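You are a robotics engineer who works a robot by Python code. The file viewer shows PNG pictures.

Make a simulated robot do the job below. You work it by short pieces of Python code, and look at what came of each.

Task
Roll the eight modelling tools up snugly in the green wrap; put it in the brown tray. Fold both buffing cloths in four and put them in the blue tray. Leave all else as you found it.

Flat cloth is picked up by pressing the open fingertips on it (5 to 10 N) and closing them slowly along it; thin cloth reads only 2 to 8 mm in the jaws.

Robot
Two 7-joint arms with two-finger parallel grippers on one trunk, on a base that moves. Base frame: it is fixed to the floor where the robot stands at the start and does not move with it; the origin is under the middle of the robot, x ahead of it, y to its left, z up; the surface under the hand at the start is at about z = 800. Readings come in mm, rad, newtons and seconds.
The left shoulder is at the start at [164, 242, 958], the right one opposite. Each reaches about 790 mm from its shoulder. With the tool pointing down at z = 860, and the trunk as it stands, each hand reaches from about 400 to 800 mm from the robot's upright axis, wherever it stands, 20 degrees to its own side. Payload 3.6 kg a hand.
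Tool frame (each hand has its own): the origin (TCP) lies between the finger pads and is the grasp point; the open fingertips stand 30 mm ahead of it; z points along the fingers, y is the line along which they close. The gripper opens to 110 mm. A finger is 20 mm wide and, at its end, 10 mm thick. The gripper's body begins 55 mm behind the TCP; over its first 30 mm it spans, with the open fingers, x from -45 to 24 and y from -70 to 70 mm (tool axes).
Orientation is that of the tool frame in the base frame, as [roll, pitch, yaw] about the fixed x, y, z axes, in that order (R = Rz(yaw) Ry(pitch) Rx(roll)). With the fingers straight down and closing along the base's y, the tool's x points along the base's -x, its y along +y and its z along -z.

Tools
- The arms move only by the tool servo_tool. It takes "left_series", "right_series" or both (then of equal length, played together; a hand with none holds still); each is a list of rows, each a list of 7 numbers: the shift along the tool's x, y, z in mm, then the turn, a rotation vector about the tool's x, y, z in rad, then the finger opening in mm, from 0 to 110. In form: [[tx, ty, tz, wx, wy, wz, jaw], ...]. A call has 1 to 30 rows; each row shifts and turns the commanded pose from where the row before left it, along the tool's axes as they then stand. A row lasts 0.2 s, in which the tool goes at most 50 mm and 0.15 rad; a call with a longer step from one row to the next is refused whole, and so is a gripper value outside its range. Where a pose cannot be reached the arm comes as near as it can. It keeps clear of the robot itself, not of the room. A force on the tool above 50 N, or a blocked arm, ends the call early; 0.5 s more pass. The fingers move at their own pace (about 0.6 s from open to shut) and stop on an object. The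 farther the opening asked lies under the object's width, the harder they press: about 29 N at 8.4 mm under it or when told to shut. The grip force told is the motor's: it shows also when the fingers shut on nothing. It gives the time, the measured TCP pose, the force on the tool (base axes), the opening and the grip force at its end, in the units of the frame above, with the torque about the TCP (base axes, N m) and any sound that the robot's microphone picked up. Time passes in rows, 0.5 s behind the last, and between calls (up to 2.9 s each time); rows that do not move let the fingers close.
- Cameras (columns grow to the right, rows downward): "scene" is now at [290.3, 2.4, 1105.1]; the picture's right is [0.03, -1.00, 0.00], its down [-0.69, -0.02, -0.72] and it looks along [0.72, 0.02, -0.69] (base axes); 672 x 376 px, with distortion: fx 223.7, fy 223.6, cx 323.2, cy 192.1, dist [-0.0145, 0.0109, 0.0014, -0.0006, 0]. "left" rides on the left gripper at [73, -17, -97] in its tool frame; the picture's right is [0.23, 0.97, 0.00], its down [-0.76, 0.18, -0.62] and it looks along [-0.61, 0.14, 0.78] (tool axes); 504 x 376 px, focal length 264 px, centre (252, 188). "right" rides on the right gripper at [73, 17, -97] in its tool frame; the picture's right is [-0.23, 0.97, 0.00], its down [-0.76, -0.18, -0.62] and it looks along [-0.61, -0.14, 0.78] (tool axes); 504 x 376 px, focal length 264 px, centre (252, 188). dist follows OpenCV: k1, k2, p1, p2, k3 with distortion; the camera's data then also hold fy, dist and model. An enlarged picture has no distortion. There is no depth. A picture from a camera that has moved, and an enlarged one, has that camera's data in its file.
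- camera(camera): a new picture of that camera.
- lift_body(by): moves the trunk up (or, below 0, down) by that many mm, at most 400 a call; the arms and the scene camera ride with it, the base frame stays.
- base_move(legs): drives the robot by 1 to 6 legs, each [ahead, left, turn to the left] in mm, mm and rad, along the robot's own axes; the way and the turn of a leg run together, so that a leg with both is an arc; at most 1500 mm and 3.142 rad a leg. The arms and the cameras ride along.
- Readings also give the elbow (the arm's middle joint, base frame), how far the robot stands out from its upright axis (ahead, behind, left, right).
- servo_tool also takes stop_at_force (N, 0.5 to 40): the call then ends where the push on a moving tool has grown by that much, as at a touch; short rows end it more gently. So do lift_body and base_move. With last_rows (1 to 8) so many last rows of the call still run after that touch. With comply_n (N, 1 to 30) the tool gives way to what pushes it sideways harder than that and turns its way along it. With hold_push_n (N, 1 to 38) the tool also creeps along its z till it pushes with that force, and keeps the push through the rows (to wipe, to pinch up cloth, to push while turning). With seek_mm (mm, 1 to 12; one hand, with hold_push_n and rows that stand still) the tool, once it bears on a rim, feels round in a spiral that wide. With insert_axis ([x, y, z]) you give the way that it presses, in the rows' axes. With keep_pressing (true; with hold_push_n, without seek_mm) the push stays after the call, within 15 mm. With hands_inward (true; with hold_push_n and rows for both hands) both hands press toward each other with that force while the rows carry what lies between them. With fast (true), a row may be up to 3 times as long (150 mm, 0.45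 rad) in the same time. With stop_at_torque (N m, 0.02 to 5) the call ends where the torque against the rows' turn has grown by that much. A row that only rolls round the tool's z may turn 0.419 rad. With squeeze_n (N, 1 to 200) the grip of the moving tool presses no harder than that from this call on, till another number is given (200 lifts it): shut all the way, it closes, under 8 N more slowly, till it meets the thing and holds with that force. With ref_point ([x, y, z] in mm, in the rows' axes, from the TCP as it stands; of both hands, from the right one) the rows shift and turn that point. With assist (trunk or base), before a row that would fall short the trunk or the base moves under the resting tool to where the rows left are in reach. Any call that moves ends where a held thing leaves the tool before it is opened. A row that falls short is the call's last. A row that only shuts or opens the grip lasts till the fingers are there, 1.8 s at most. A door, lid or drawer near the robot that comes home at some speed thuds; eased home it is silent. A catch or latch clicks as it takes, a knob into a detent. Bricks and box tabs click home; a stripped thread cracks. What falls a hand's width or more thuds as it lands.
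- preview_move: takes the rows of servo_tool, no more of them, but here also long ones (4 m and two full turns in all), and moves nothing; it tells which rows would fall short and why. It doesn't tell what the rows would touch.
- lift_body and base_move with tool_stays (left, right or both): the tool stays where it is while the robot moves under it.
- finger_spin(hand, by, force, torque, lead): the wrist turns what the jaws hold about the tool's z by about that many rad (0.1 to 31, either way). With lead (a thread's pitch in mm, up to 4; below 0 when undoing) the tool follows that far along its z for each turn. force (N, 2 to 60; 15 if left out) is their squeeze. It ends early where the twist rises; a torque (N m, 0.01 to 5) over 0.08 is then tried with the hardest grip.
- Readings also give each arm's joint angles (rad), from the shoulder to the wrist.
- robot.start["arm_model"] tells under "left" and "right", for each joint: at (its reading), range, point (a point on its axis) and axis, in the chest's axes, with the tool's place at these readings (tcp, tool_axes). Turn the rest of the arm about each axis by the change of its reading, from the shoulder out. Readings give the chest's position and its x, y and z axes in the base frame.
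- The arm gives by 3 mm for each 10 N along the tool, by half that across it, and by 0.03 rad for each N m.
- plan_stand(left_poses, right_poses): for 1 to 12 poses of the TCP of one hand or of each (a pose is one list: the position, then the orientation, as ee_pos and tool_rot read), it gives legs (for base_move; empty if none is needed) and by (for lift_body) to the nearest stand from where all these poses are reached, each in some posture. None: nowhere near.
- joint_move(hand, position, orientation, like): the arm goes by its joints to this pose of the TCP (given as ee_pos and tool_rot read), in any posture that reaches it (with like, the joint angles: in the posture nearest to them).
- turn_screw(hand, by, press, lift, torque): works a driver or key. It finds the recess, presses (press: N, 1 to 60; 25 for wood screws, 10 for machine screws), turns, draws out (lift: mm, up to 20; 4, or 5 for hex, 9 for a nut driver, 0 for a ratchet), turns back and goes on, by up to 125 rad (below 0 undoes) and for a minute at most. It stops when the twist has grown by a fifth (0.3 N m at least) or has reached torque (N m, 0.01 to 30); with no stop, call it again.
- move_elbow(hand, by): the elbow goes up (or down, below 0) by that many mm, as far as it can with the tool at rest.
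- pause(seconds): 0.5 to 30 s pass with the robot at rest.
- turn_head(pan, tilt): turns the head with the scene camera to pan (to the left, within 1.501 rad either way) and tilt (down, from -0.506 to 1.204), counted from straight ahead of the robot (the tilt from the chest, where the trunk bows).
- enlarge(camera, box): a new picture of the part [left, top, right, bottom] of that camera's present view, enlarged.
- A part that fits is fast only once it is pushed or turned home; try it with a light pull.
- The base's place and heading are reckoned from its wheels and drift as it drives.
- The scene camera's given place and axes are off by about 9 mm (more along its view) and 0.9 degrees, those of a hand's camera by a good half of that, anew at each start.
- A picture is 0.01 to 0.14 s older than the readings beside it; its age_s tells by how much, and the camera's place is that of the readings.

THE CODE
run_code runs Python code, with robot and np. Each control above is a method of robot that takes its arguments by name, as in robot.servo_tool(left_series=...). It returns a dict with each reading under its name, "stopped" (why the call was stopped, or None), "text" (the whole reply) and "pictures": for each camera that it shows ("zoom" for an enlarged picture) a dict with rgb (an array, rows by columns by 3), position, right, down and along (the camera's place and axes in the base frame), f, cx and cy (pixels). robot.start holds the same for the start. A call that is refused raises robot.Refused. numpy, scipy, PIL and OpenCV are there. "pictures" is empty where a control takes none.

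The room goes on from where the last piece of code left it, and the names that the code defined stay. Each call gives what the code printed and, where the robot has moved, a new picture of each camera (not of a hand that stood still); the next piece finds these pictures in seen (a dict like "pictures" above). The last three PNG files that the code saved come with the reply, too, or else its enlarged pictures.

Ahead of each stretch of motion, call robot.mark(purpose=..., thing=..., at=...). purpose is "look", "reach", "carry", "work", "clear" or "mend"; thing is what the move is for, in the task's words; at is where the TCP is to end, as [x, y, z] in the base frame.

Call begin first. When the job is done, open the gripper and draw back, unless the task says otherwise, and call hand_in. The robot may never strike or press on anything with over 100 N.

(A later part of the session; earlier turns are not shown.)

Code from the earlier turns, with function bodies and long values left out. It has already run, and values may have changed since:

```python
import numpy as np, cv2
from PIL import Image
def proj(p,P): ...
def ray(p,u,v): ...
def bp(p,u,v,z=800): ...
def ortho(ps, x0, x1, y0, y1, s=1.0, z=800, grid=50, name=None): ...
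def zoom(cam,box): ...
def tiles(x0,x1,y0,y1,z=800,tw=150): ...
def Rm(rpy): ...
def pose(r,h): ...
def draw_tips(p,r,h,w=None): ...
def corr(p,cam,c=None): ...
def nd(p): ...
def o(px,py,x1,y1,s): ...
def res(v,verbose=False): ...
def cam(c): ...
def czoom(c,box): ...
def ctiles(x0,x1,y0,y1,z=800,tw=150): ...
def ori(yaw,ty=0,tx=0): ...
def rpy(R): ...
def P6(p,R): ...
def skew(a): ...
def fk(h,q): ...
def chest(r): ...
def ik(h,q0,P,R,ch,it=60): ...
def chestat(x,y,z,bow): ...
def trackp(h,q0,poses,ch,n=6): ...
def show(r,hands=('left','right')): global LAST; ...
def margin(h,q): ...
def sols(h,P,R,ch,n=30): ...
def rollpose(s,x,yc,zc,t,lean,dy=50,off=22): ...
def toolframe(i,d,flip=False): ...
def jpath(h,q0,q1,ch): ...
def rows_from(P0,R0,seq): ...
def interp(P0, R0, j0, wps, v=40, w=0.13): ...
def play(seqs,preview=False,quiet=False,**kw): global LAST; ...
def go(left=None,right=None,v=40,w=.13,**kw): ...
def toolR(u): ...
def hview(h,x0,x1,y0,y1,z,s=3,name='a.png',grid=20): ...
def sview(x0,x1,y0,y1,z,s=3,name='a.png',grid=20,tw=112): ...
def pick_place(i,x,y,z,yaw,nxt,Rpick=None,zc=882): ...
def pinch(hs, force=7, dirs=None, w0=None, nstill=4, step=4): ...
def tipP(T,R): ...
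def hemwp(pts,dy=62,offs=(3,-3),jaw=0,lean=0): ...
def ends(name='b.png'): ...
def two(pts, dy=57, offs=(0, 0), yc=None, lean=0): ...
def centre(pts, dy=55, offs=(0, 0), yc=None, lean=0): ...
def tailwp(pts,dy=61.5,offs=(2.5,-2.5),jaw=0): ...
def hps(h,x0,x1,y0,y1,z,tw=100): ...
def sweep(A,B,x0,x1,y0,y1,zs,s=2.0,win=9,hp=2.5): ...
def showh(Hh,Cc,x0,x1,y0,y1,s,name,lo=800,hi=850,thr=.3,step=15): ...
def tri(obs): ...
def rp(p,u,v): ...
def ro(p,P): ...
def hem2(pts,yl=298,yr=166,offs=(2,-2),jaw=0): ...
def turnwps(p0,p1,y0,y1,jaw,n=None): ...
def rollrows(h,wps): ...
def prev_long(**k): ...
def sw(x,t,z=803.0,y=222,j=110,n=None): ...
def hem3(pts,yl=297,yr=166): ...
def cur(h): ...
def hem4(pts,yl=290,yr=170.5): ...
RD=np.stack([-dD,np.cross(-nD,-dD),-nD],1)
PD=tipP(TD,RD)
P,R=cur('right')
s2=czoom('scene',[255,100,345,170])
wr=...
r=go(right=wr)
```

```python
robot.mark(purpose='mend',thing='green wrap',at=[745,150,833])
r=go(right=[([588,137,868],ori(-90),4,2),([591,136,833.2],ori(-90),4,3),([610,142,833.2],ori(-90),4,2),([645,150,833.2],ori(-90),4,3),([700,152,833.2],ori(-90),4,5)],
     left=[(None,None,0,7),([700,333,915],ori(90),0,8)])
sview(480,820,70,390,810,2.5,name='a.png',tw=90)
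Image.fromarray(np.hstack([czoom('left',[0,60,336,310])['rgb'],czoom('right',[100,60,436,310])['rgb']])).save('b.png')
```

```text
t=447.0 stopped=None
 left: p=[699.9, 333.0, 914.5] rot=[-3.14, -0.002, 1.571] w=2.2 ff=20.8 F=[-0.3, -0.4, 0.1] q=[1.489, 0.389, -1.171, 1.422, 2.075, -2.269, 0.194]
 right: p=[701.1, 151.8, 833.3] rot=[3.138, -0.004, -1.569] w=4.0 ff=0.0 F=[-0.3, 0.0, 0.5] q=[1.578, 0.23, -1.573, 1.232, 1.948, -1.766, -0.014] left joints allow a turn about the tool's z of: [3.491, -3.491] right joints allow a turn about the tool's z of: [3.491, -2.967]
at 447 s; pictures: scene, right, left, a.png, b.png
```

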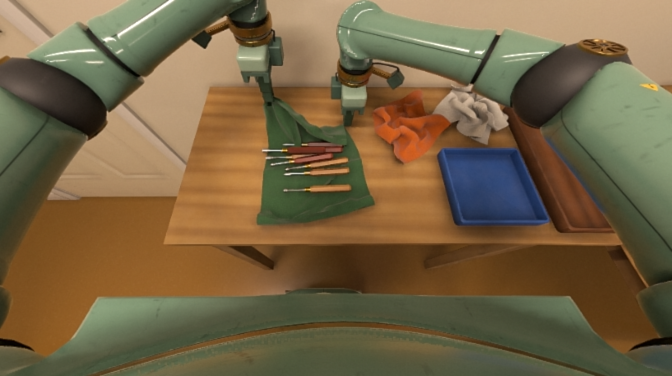

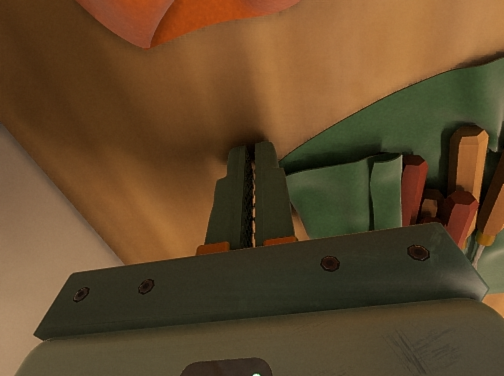

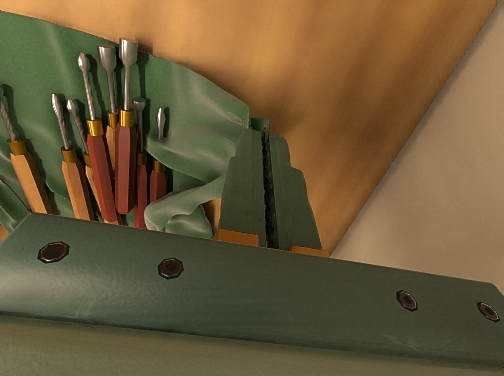

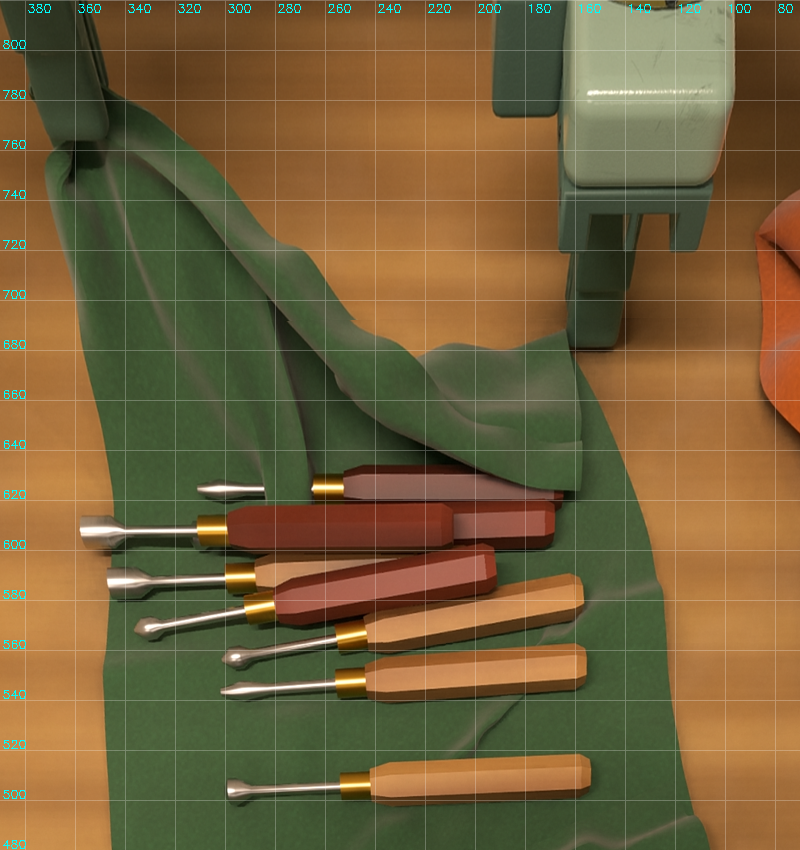

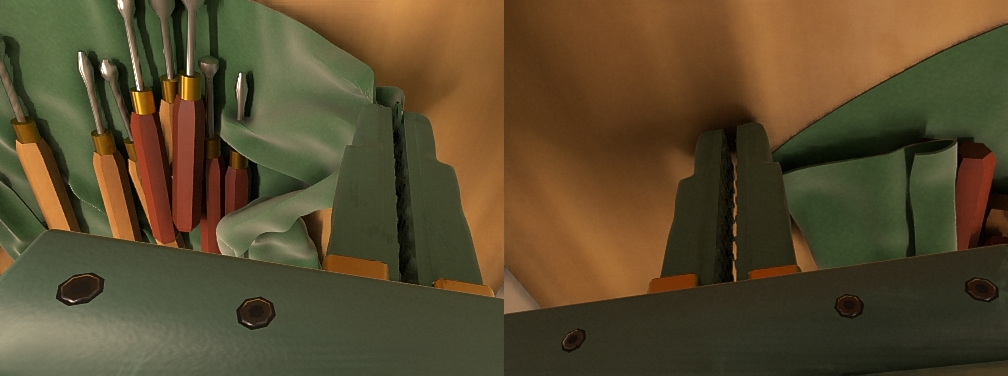

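```python
e=czoom('scene',[310,122,366,154]); Image.fromarray(e['rgb']).resize((1344,756)).save('a.png')
c=czoom('right',[340,130,440,205]); Image.fromarray(c['rgb']).resize((1008,752)).save('b.png')
```

```text
at 447 s; pictures: a.png, b.png
```

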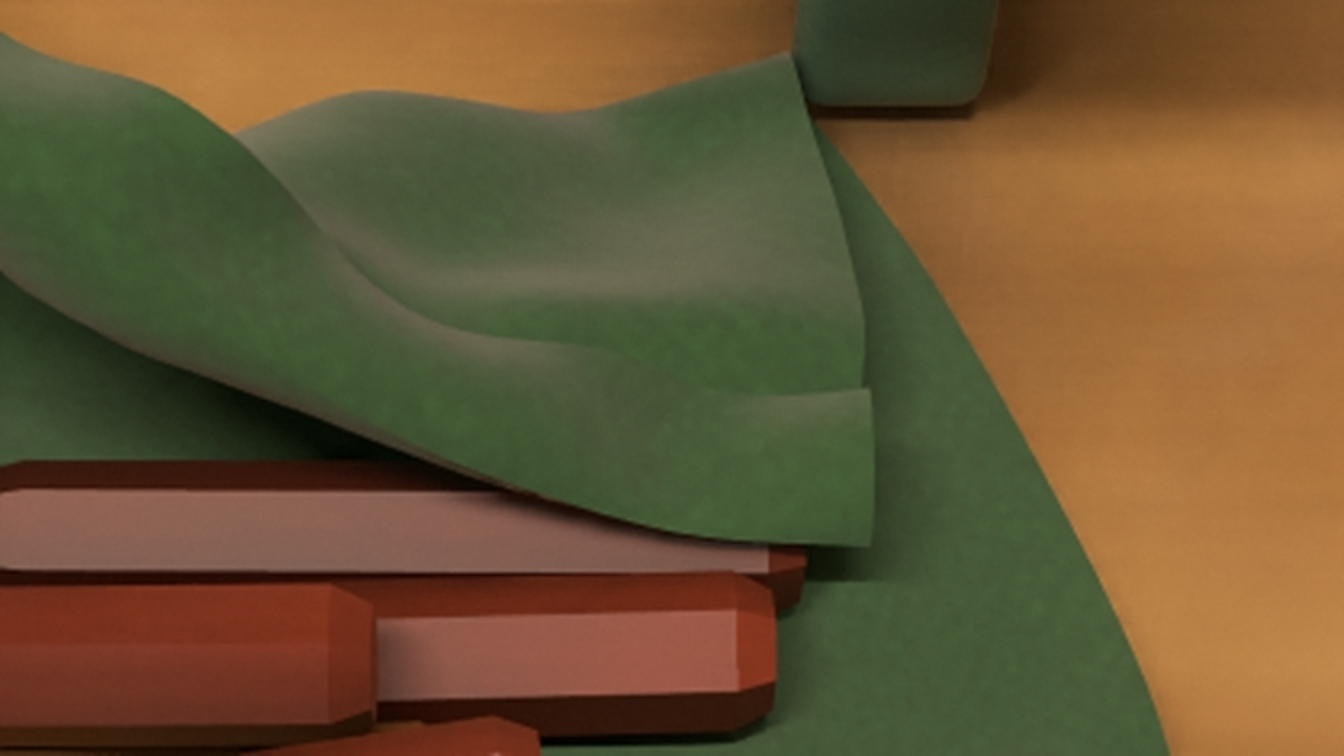

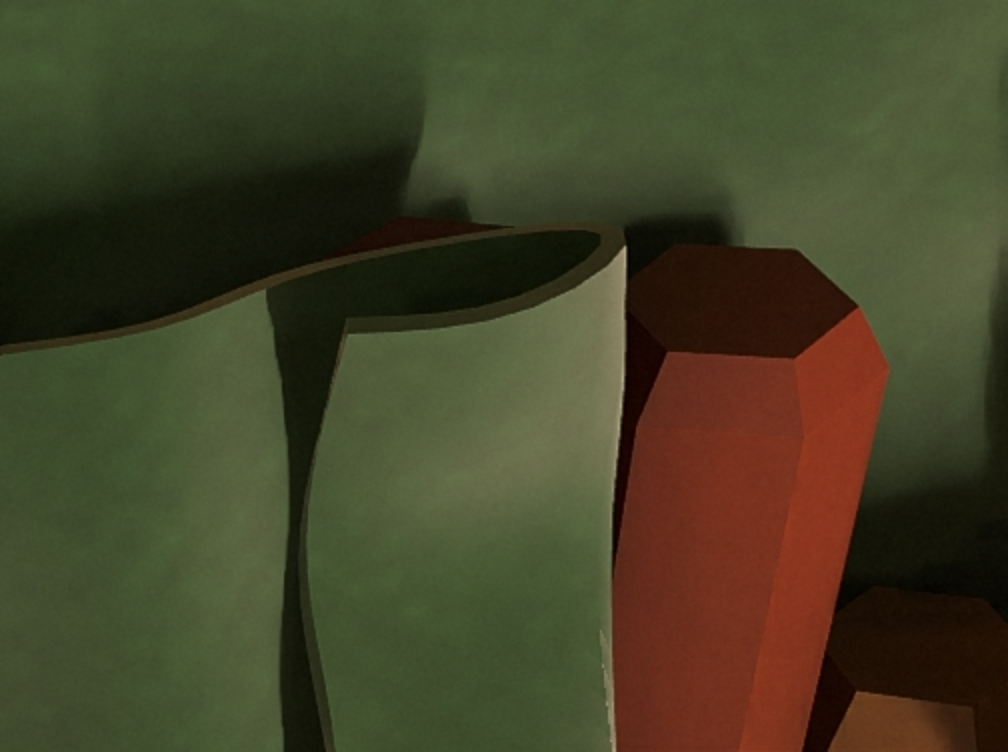

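```python
A=tri([rp(e,869/2,390/2),rp(c,346/2,322/2)]); B=tri([rp(e,870/2,545/2),rp(c,622/2,238/2)]); print(A,B)
print('redB butt top',tri([rp(e,775/2,648/2),rp(c,730/2,355/2)]))
```

```text
(array([638.1, 158. , 816.6]), [0.1, 0.1]) (array([622.2, 158.5, 812.4]), [0.2, 0.2])
redB butt top (array([613.1, 169.1, 808.9]), [1.5, 1.5])
at 447 s; pictures: none, as the robot has not moved
```

```python
robot.mark(purpose='mend',thing='green wrap',at=[618,170,848])
r=go(right=[([695,148,860],ori(-90),14,2),([640,168,870],ori(-90),32,3),([631,170,862],ori(-90),32,1),([631,170,847.5],ori(-90),32,2),([617,170,847.5],ori(-90),4,5),(None,None,0,3)])
Image.fromarray(czoom('right',[130,40,370,220])['rgb']).save('b.png')
```

```text
t=451.3 stopped=None
 right: p=[616.3, 170.5, 847.1] rot=[-3.136, -0.002, -1.572] w=2.4 ff=28.7 F=[-0.2, 0.4, 1.2] q=[1.623, 0.316, -1.641, 1.648, 1.953, -1.766, 0.321] right joints allow a turn about the tool's z of: [3.316, -3.491]
at 451 s; pictures: scene, right, b.png
```

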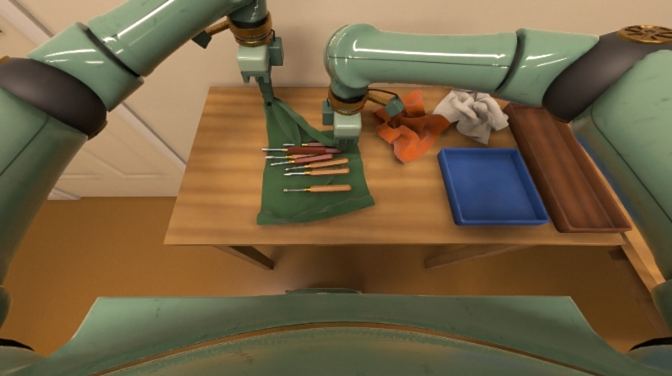

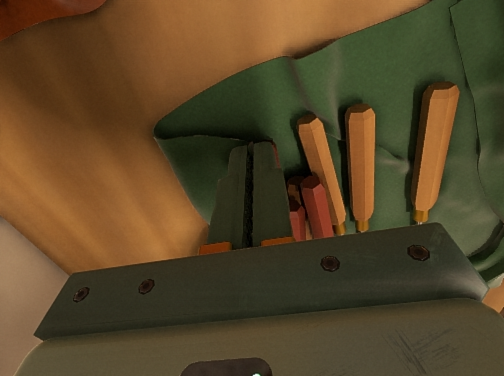

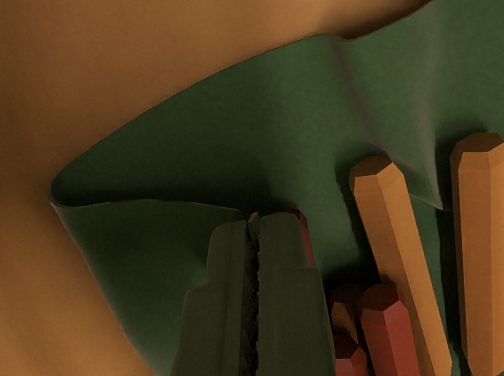

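```python
robot.mark(purpose='mend',thing='green wrap',at=[750,240,838])
r=go(right=[([630,165,880],ori(-90),0,2),([680,148,905],ori(-90),0,3),([730,134,878],ori(-90),0,3),([750,130,838],ori(-90),0,4)],
     left=[([705,335,912],ori(90),0,5),([732,344,880],ori(90),0,3),([748,348,839],ori(90),0,4)])
sview(400,820,70,400,808,2.5,name='a.png',tw=90)
```

```text
t=454.3 stopped=None
 left: p=[747.7, 344.9, 839.4] rot=[-3.14, 0.007, 1.569] w=2.2 ff=20.4 F=[-0.4, -6.5, 0.9] q=[1.368, 0.271, -1.087, 1.086, 1.756, -2.07, -0.182]
 right: p=[749.8, 133.2, 838.0] rot=[3.14, 0.009, -1.569] w=2.4 ff=28.9 F=[-0.2, 6.2, 0.6] q=[1.578, 0.154, -1.511, 0.939, 1.95, -1.772, -0.237] left joints allow a turn about the tool's z of: [2.793, -3.142] right joints allow a turn about the tool's z of: [3.665, -2.793]
at 455 s; pictures: scene, right, left, a.png
```

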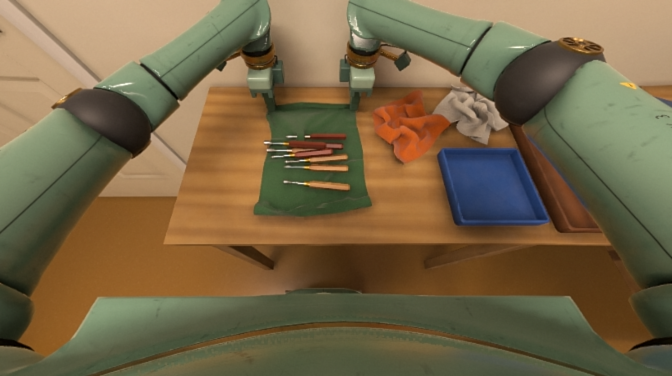

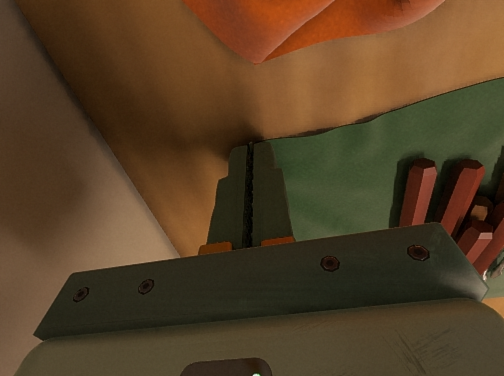

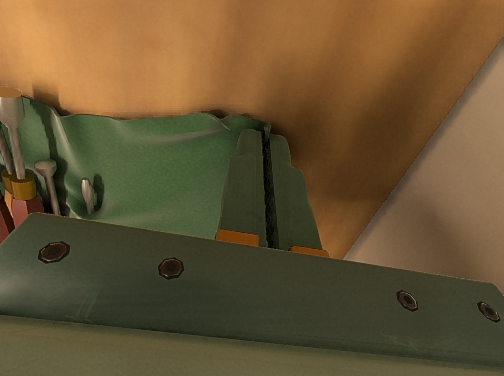

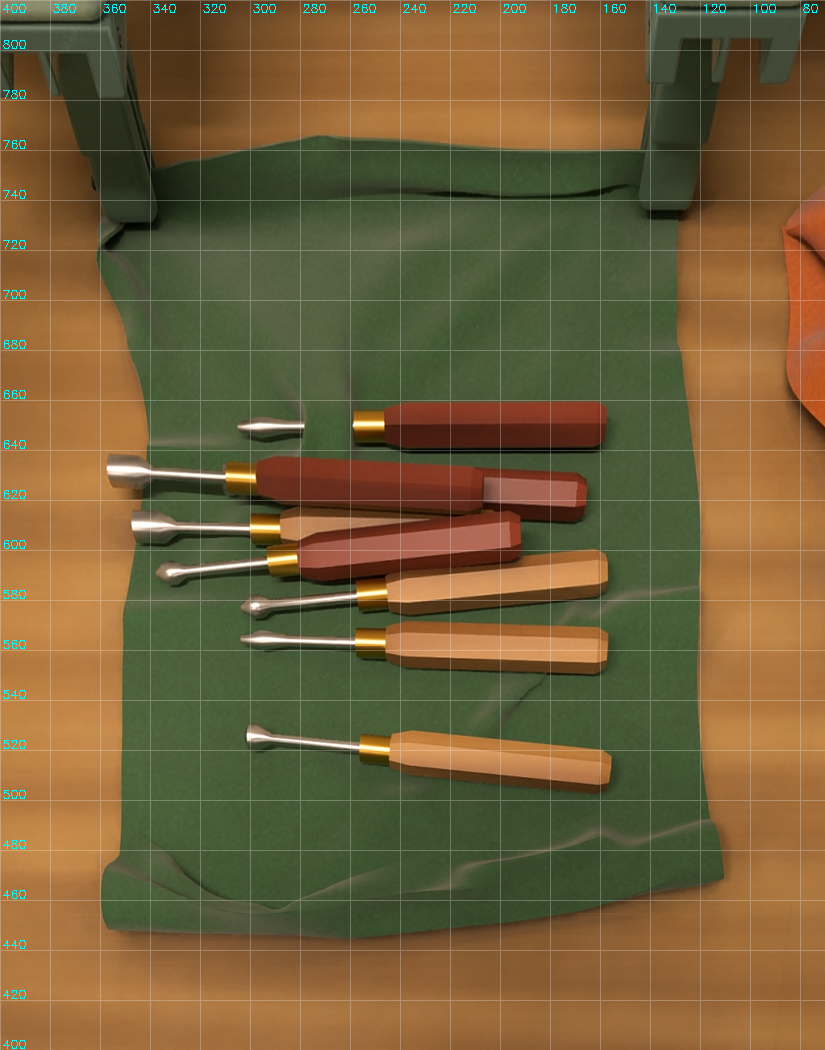

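```python
robot.mark(purpose='mend',thing='modelling tool',at=[651,180,870])
r=go(left=[([748,341,837],ori(90),0,1),([752,341,836.5],ori(90),16,2),([773,341,836],ori(90),18,2),([765,335,865],ori(90),10,2),([690,318,865],ori(90),4,3)],
     right=[([750,137,836],ori(-90),0,1),([753,137,835],ori(-90),16,2),([774,137,834.7],ori(-90),18,2),([765,145,868],ori(-90),22,2),([651,180,872],ori(-90),24,3)])
sview(400,820,70,400,808,2.5,name='a.png',tw=90)
hview('right',590,700,130,330,809,5,name='b.png',grid=10)
```

```text
t=457.3 stopped=None
 left: p=[690.0, 320.3, 865.0] rot=[3.138, -0.011, 1.571] w=4.2 ff=0.0 F=[-0.1, -0.1, 0.1] q=[1.372, 0.36, -1.161, 1.435, 1.92, -2.201, 0.162]
 right: p=[651.8, 176.9, 871.8] rot=[-3.138, -0.011, -1.571] w=23.4 ff=0.1 F=[-0.2, 0.1, 0.5] q=[1.637, 0.255, -1.567, 1.484, 2.019, -1.861, 0.248] left joints allow a turn about the tool's z of: [3.316, -2.967] right joints allow a turn about the tool's z of: [3.316, -3.665]
at 457 s; pictures: scene, right, left, a.png, b.png
```

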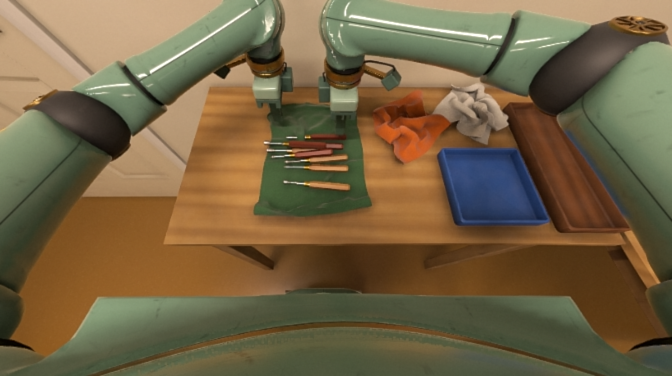

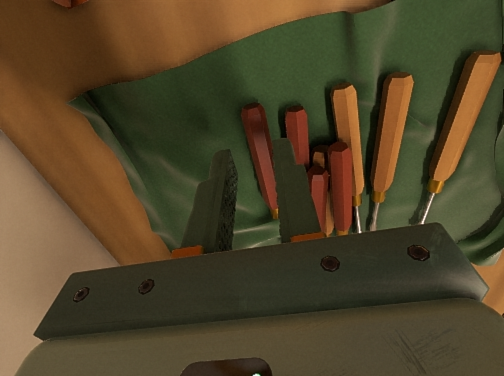

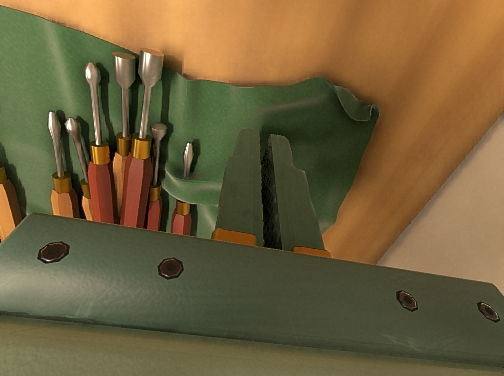

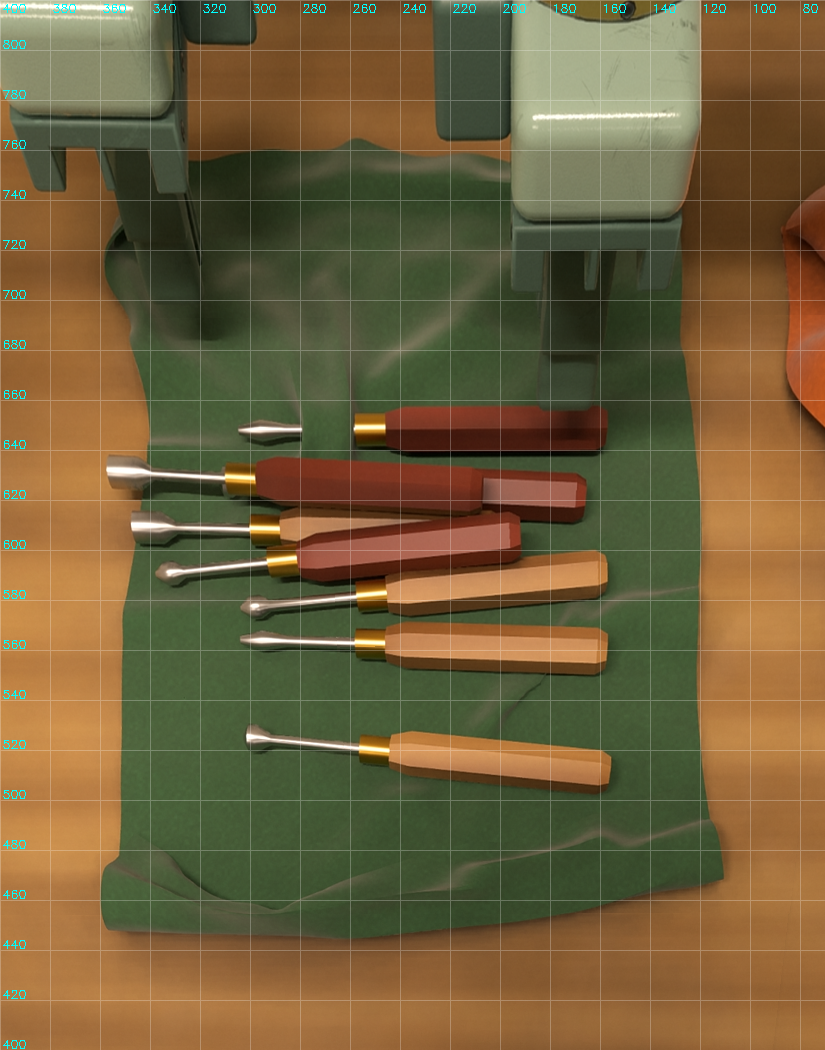

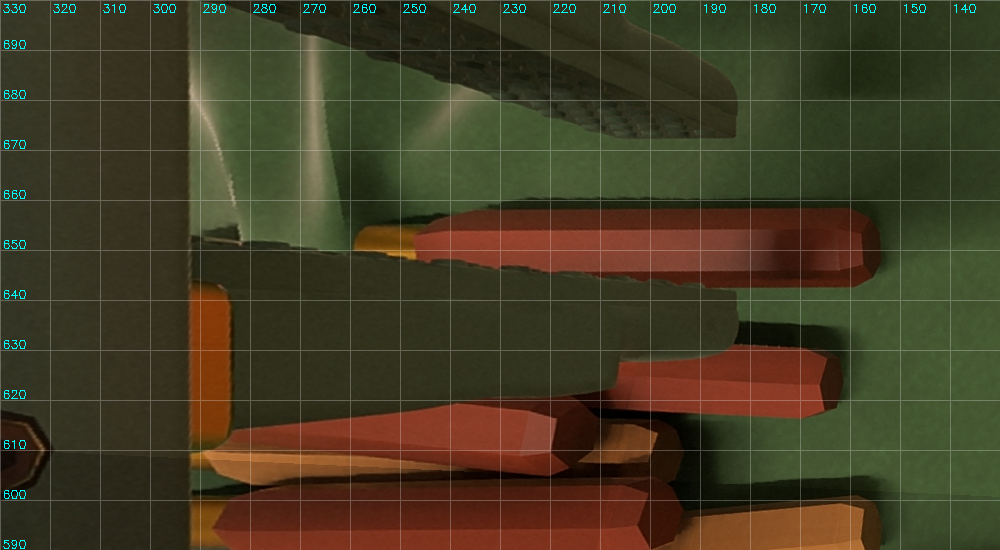

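```python
r=go(left=[([678,302,850],ori(90),4,2),([678,302,834.5],ori(90),4,3)],right=[([652.5,169,855],ori(-90),22,2),([652.5,169,835.5],ori(-90),22,3)],stop_at_force=6)
r=robot.servo_tool(left_series=[[0,0,0,0,0,0,4]]*5,hold_push_n=8,keep_pressing=True); show(r,['left'])
r=go(right=[([651,169,835.5],ori(-90),4,4),(None,None,4,2)])
if 12<r['right_width']<19:
    r=go(right=[([651,166,838],ori(-90),4,1),([651,108,839],ori(-90),4,8)],stop_at_force=8)
    show(r,['left'])
sview(480,820,40,400,808,2.5,name='a.png',tw=90)
```

```text
t=459.5 stopped=None
 left: p=[678.1, 301.8, 834.0] rot=[3.141, 0.0, 1.571] w=4.2 ff=0.0 F=[-0.1, -0.2, 0.5] q=[1.307, 0.33, -1.173, 1.443, 1.831, -2.136, 0.155]
 right: p=[652.6, 169.7, 835.2] rot=[3.136, 0.004, -1.569] w=23.4 ff=0.0 F=[-0.3, 0.0, 0.4] q=[1.559, 0.271, -1.569, 1.463, 1.93, -1.799, 0.187] left joints allow a turn about the tool's z of: [3.316, -2.967] right joints allow a turn about the tool's z of: [3.316, -3.316]
t=460.7 stopped=None
 left: p=[678.5, 302.3, 833.1] rot=[-3.14, 0.002, 1.571] w=4.2 ff=0.0 F=[-0.1, 0.6, 8.4] q=[1.306, 0.326, -1.171, 1.433, 1.829, -2.133, 0.145] left joints allow a turn about the tool's z of: [3.316, -2.967]
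t=462.0 stopped=None
 right: p=[650.7, 168.6, 835.2] rot=[3.138, 0.004, -1.569] w=13.6 ff=27.7 F=[0.1, -0.1, 0.7] q=[1.557, 0.276, -1.569, 1.471, 1.929, -1.798, 0.188] right joints allow a turn about the tool's z of: [3.316, -3.316]
t=465.6 stopped=None
 right: p=[651.5, 108.3, 839.4] rot=[-3.137, -0.005, -1.578] w=13.6 ff=27.3 F=[-0.3, 0.3, 0.2] q=[1.56, 0.447, -1.562, 1.593, 1.927, -1.803, 0.15] right joints allow a turn about the tool's z of: [3.316, -3.316]
t=465.6 stopped=None
 left: p=[678.5, 302.2, 833.1] rot=[-3.138, 0.002, 1.571] w=4.2 ff=0.0 F=[-0.3, 0.4, 8.1] q=[1.306, 0.326, -1.171, 1.433, 1.829, -2.133, 0.145] right joints allow a turn about the tool's z of: [3.316, -3.316]
at 466 s; pictures: scene, right, left, a.png
```

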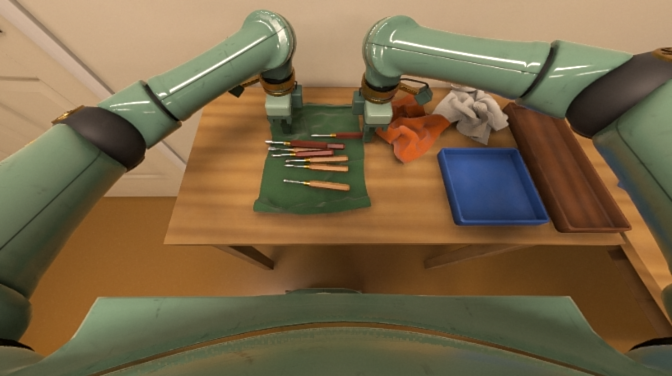

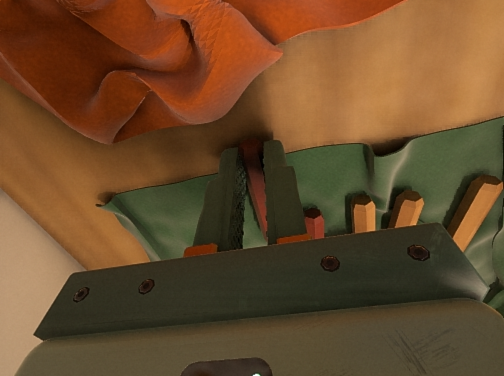

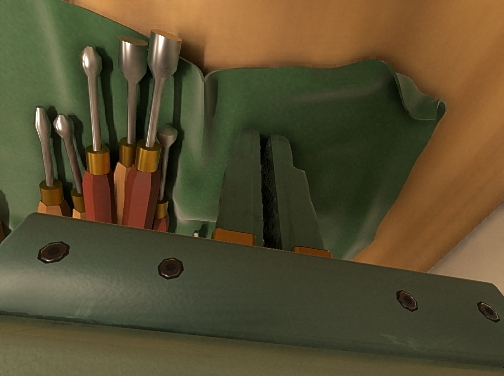

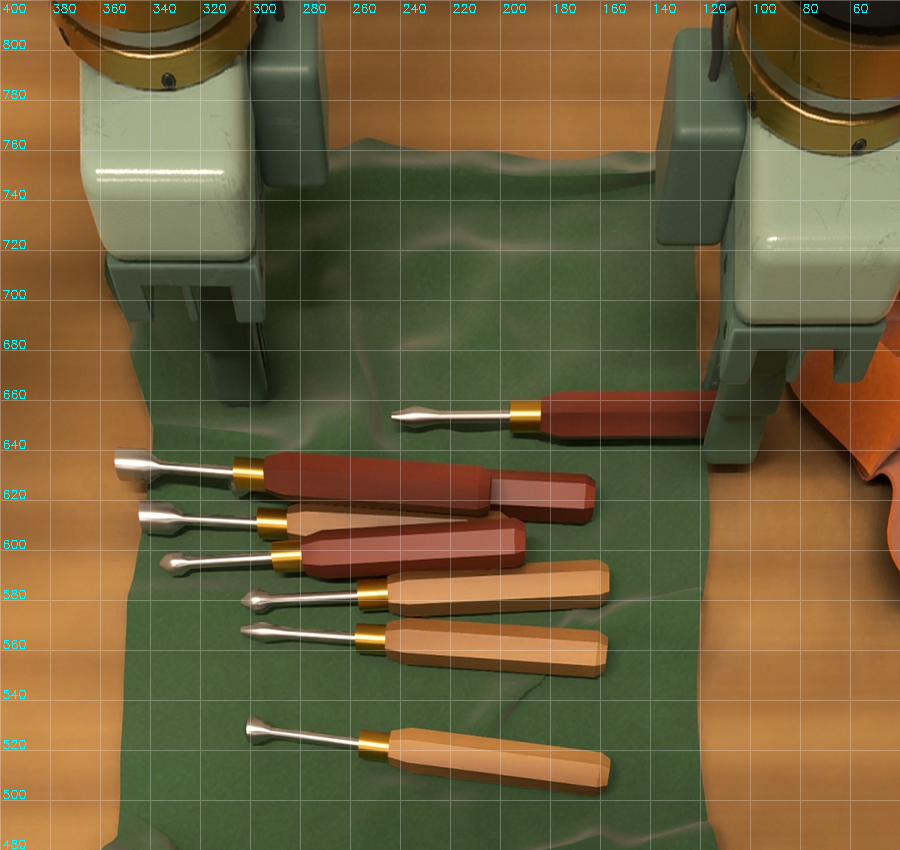

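```python
pl=cam('left'); ps=cam('scene')
for n,(u,v),(x,y) in [('redN',(92,52),(595,333)),('tanC',(133,42),(613,344)),('redM',(165,35),(634,354)),('redB',(168,131),(626,307))]:
    print(n,tri([rp(pl,u,v),ro(ps,[x,y,808])]))
```

```text
redN (array([597.7, 332.5, 805. ]), [1.4, 1.4])
tanC (array([614.7, 341.9, 807.5]), [2.6, 2.6])
redM (array([629.1, 349.1, 816.2]), [2.7, 2.7])
redB (array([629.1, 305.5, 806.6]), [2.6, 2.6])
at 466 s; pictures: none, as the robot has not moved
```

```python
robot.mark(purpose='mend',thing='modelling tools',at=[621,315,836])
r=go(left=[([678,308,862],ori(90),4,2),([640,372,860],ori(90),4,3),([621,374,836],ori(90),4,2),([621,362,836],ori(90),4,1),([621,316,836],ori(90),4,6),([618,335,838],ori(90),4,1),([601,356,837],ori(90),4,2)])
sview(480,820,60,400,810,2.5,name='a.png',tw=90)
Image.fromarray(czoom('left',[130,60,400,262])['rgb']).save('b.png')
```

```text
t=469.4 stopped=None
 left: p=[600.4, 356.4, 832.9] rot=[3.142, 0.004, 1.571] w=4.2 ff=0.0 F=[-0.3, -0.3, 0.3] q=[1.241, 0.611, -1.215, 1.876, 1.895, -2.128, 0.319] left joints allow a turn about the tool's z of: [3.665, -2.793]
at 471 s; pictures: scene, left, a.png, b.png
```

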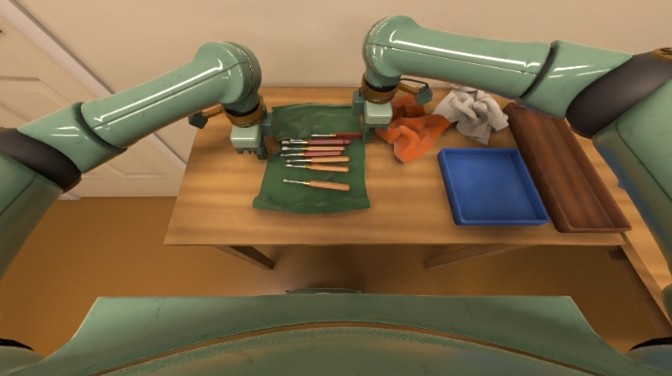

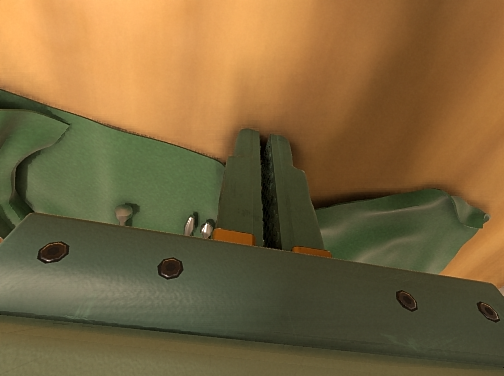

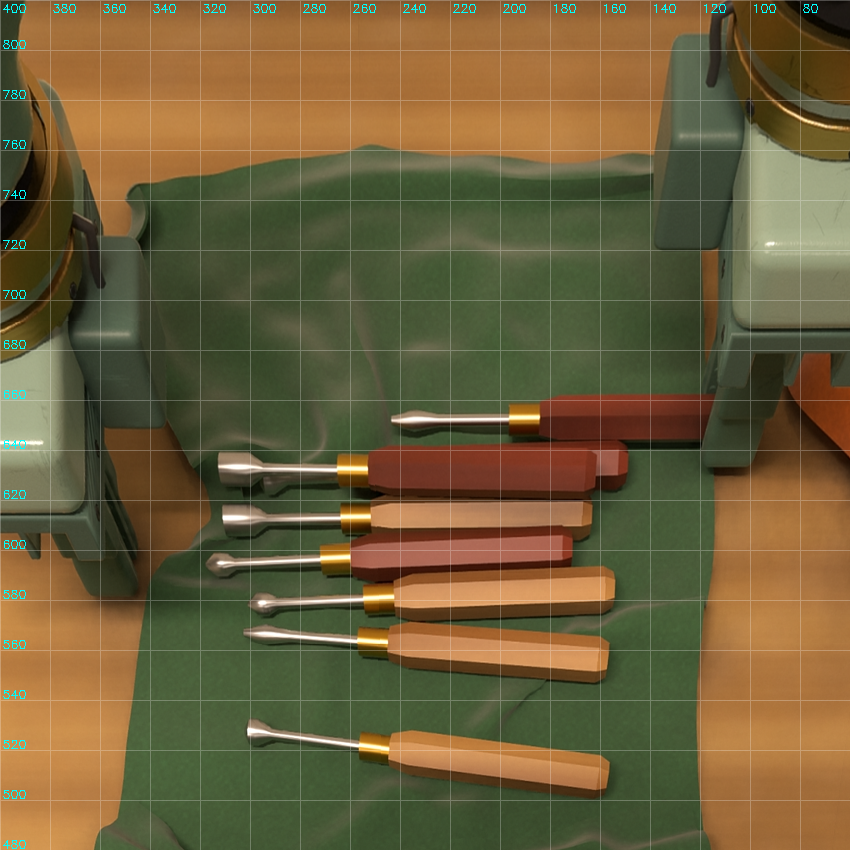

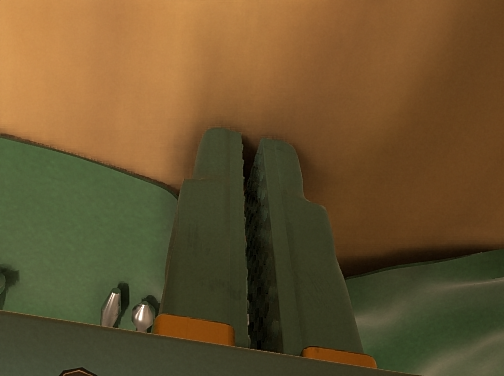

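```python
robot.mark(purpose='mend',thing='modelling tools',at=[590,172,848])
r=go(right=[([648,112,868],ori(-90),4,2),([592,170,874],ori(-90),4,4),([590,172,849],ori(-90),4,3),(None,None,20,2),([590,172,875],ori(-90),22,2),([600,150,905],ori(-90),60,2)],
     left=[([604,358,862],ori(90),4,2),([652,326,862],ori(90),4,3),([652,320,846],ori(90),4,2),([652,320,835],ori(90),4,2)])
sview(480,820,60,400,810,2.5,name='a.png',tw=90)
Image.fromarray(czoom('left',[130,60,400,262])['rgb']).save('b.png')
```

```text
t=474.0 stopped=None
 left: p=[652.2, 318.4, 835.5] rot=[-3.14, -0.005, 1.571] w=4.2 ff=0.0 F=[-0.2, -0.2, 0.4] q=[1.299, 0.422, -1.203, 1.597, 1.874, -2.145, 0.232]
 right: p=[599.8, 149.7, 905.0] rot=[-3.136, 0.003, -1.567] w=59.6 ff=0.0 F=[-0.1, 0.2, 0.8] q=[1.73, 0.407, -1.595, 1.799, 2.101, -1.861, 0.407] left joints allow a turn about the tool's z of: [3.491, -2.967] right joints allow a turn about the tool's z of: [3.316, -3.84]
at 474 s; pictures: scene, right, left, a.png, b.png
```

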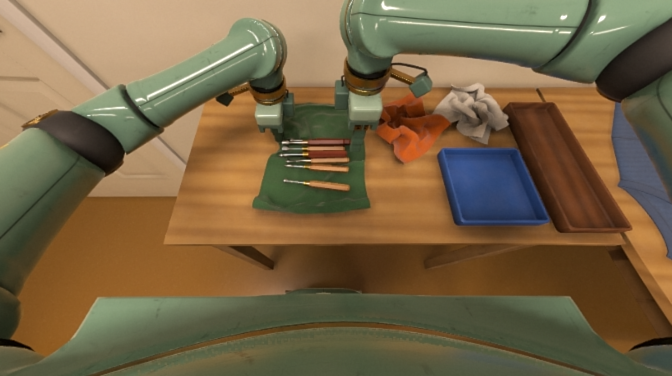

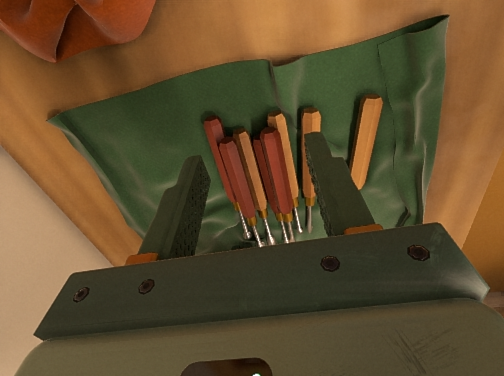

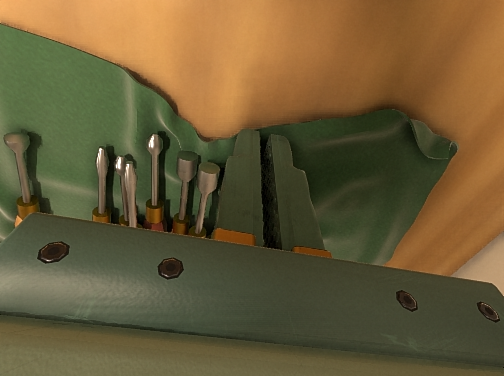

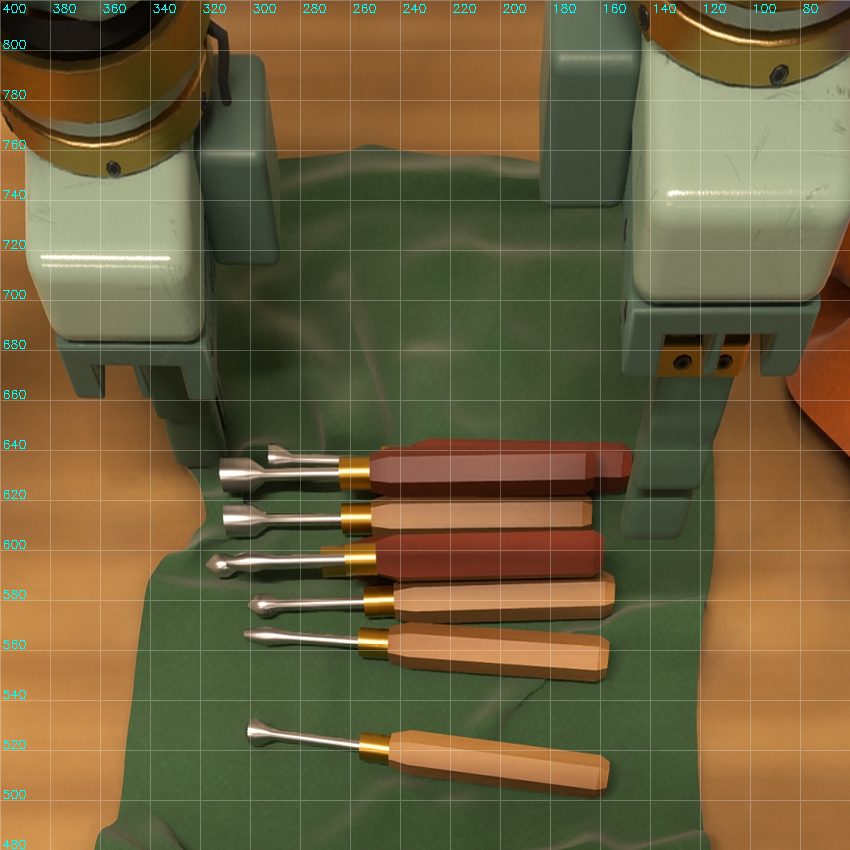

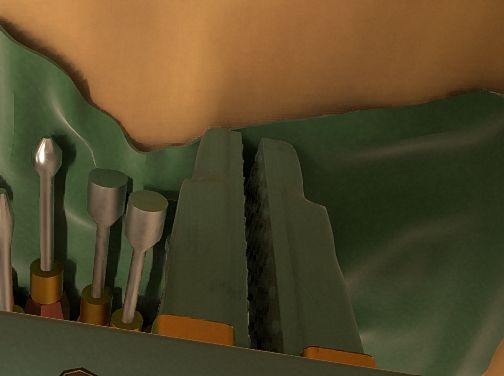

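```python
robot.mark(purpose='mend',thing='green wrap',at=[652,347,834])
PL,RL=cur('left')
r=go(left=[(PL,RL,4,4),(PL+[0,28,0],RL,4,4)],hold_push_n=3)
robot.mark(purpose='reach',thing='modelling tools',at=[482,232,836])
wl=[([650,348,865],ori(92),10,2),([570,330,885],ori(130),60,4),([490,260,880],ori(172,-4),100,4),sw(482,-8,815,232,n=3)]
go(left=wl,right=[([605,150,905],ori(-90),100,4),([625,120,930],ori(-90),108,4)],preview=True)
r=go(left=wl,right=[([625,110,925],ori(-90),108,6)])
sview(400,820,60,400,810,2.5,name='a.png',tw=90)
```

```text
t=476.0 stopped=None
 left: p=[651.7, 346.6, 833.3] rot=[-3.142, -0.004, 1.569] w=4.2 ff=0.0 F=[0.1, -1.3, 2.4] q=[1.279, 0.497, -1.185, 1.635, 1.874, -2.131, 0.185] left joints allow a turn about the tool's z of: [3.316, -2.967]
every row is in reach
t=479.6 stopped=None
 left: p=[478.8, 231.4, 844.9] rot=[-3.138, 0.136, -3.14] w=110.0 ff=0.0 F=[-0.2, 0.0, 0.0] q=[1.548, 0.29, -1.693, 2.173, 1.78, -1.932, 2.532]
 right: p=[625.2, 109.8, 925.0] rot=[3.141, 0.003, -1.567] w=108.4 ff=0.0 F=[-0.3, 0.0, 0.3] q=[1.756, 0.501, -1.567, 1.759, 2.162, -1.901, 0.293] left joints allow a turn about the tool's z of: [5.76, -0.524] right joints allow a turn about the tool's z of: [3.316, -3.84]
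at 480 s; pictures: scene, right, left, a.png
```

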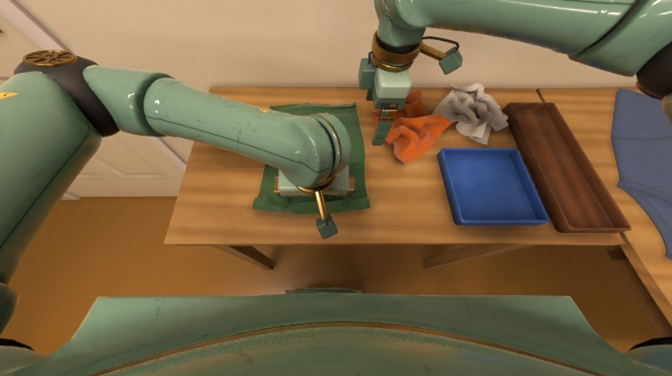

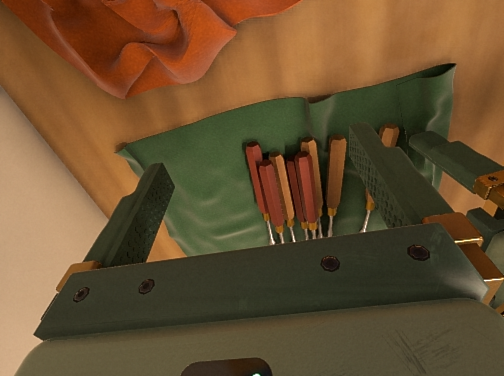

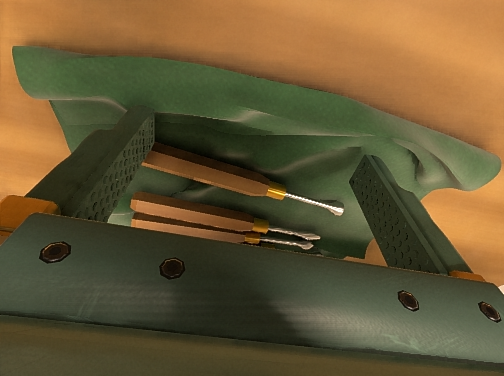

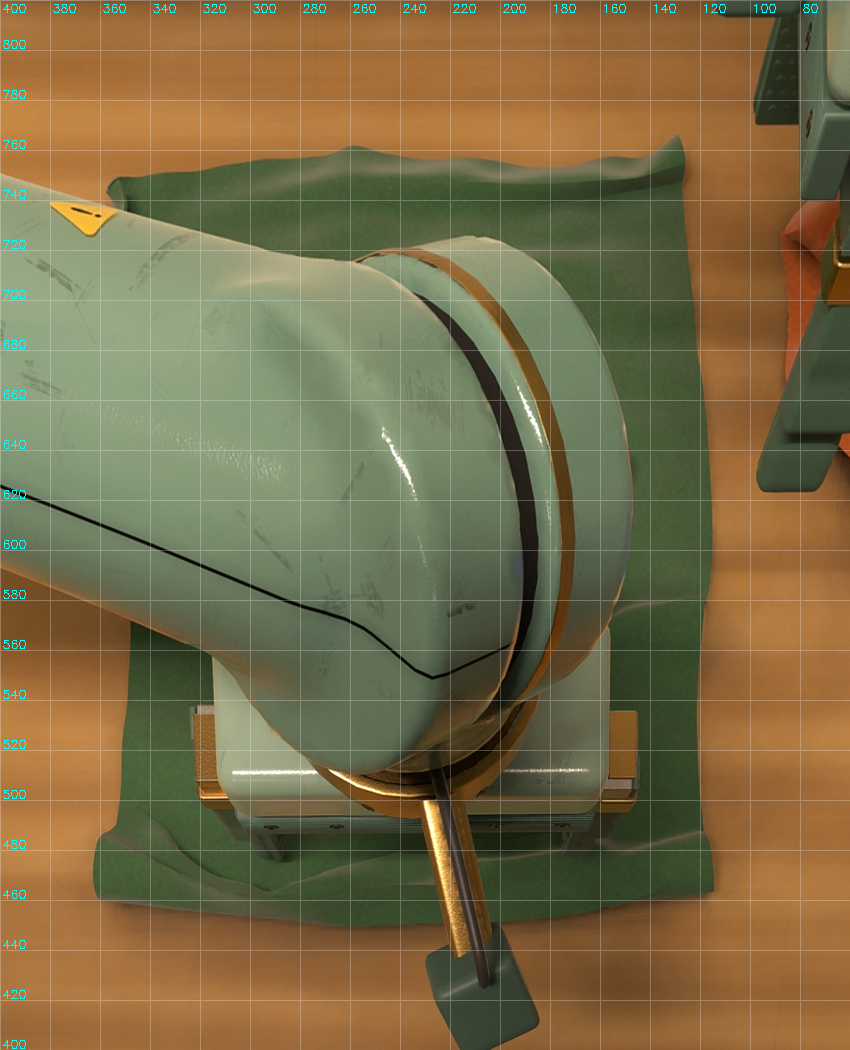

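```python
robot.mark(purpose='work',thing='modelling tools',at=[538,232,837])
r=go(left=[sw(489,-4,807.5,232,n=2),sw(539,0,806.5,232,n=7),sw(520,-4,816,232,n=1),sw(470,-12,820,230,n=3)])
robot.mark(purpose='reach',thing='modelling tools',at=[598,208,834])
r=go(left=[sw(468,-12,806,230,n=4)],right=[([598,206,893],ori(-90,1.5),108,4)])
hview('right',520,680,120,330,812,4,name='a.png',grid=10)
```

```text
t=482.7 stopped=None
 left: p=[463.9, 230.2, 851.7] rot=[3.14, 0.213, -3.138] w=110.0 ff=0.0 F=[-0.1, 0.3, -0.4] q=[1.609, 0.244, -1.751, 2.253, 1.754, -1.96, 2.683] left joints allow a turn about the tool's z of: [5.934, -0.349]
t=483.9 stopped=None
 left: p=[461.7, 229.7, 837.0] rot=[3.14, 0.211, -3.138] w=110.0 ff=0.1 F=[-0.3, 0.2, -0.2] q=[1.555, 0.244, -1.763, 2.238, 1.707, -1.97, 2.676]
 right: p=[598.1, 205.8, 892.9] rot=[3.115, -0.007, -1.574] w=108.4 ff=0.0 F=[-0.4, 0.3, 0.4] q=[1.721, 0.222, -1.623, 1.641, 2.115, -1.841, 0.435] left joints allow a turn about the tool's z of: [5.934, -0.349] right joints allow a turn about the tool's z of: [3.316, -3.84]
at 484 s; pictures: scene, right, left, a.png
```

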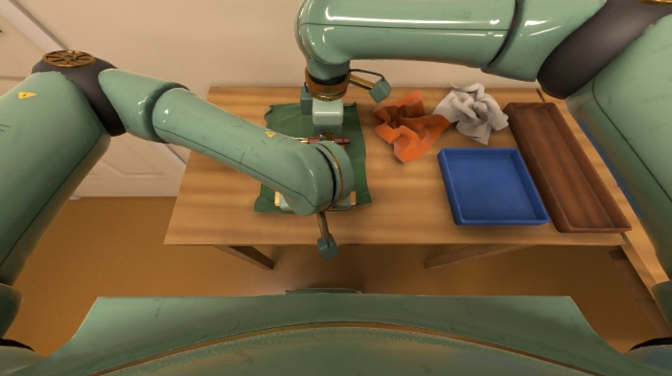

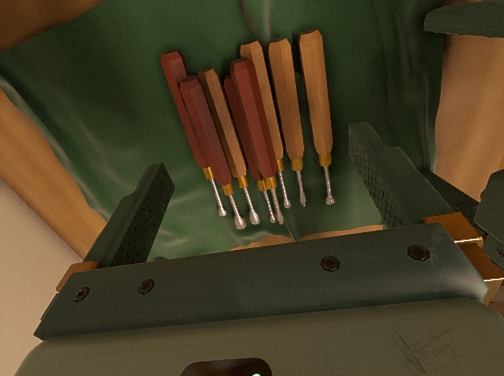

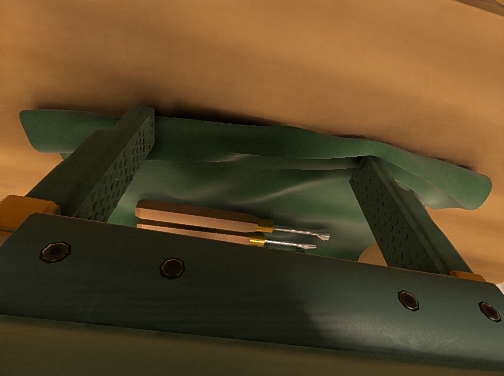

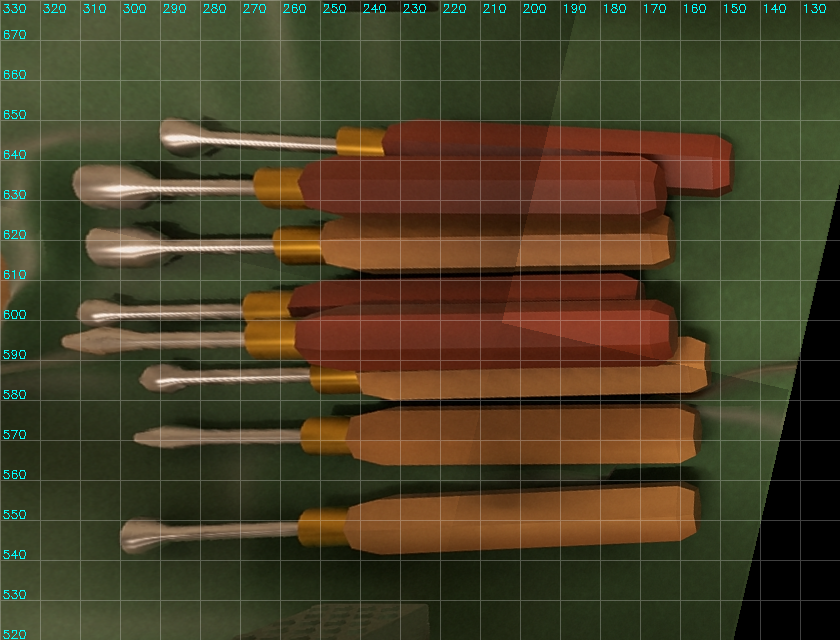

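```python
def rt(pts,yc=205): return two(pts,dy=0,yc=yc)['right']
wr=rt([(537,835,644,850,2),(537,806,644,824,3),(549,805.5,656,823,3),(549,805.5,657,804.5,3)])
go(right=wr,preview=True)
r=robot.servo_tool(left_series=[[0,0,0,0,0,0,110]]*6,hold_push_n=4,keep_pressing=True); show(r,['left'])
r=go(right=wr)
Image.fromarray(czoom('right',[84,0,420,250])['rgb']).save('b.png')
```

```text
every row is in reach
t=485.6 stopped=None
 left: p=[462.7, 229.7, 832.9] rot=[3.134, 0.21, -3.14] w=110.0 ff=0.1 F=[-0.9, -0.3, 5.2] q=[1.548, 0.244, -1.768, 2.227, 1.696, -1.969, 2.667] left joints allow a turn about the tool's z of: [5.934, -0.349]
t=488.2 stopped=None
 right: p=[603.0, 205.9, 835.1] rot=[3.128, 0.0, -1.572] w=108.4 ff=0.7 F=[-0.4, 0.2, 0.5] q=[1.583, 0.215, -1.635, 1.59, 1.939, -1.773, 0.368] right joints allow a turn about the tool's z of: [3.316, -3.491]
at 488 s; pictures: scene, right, left, b.png
```

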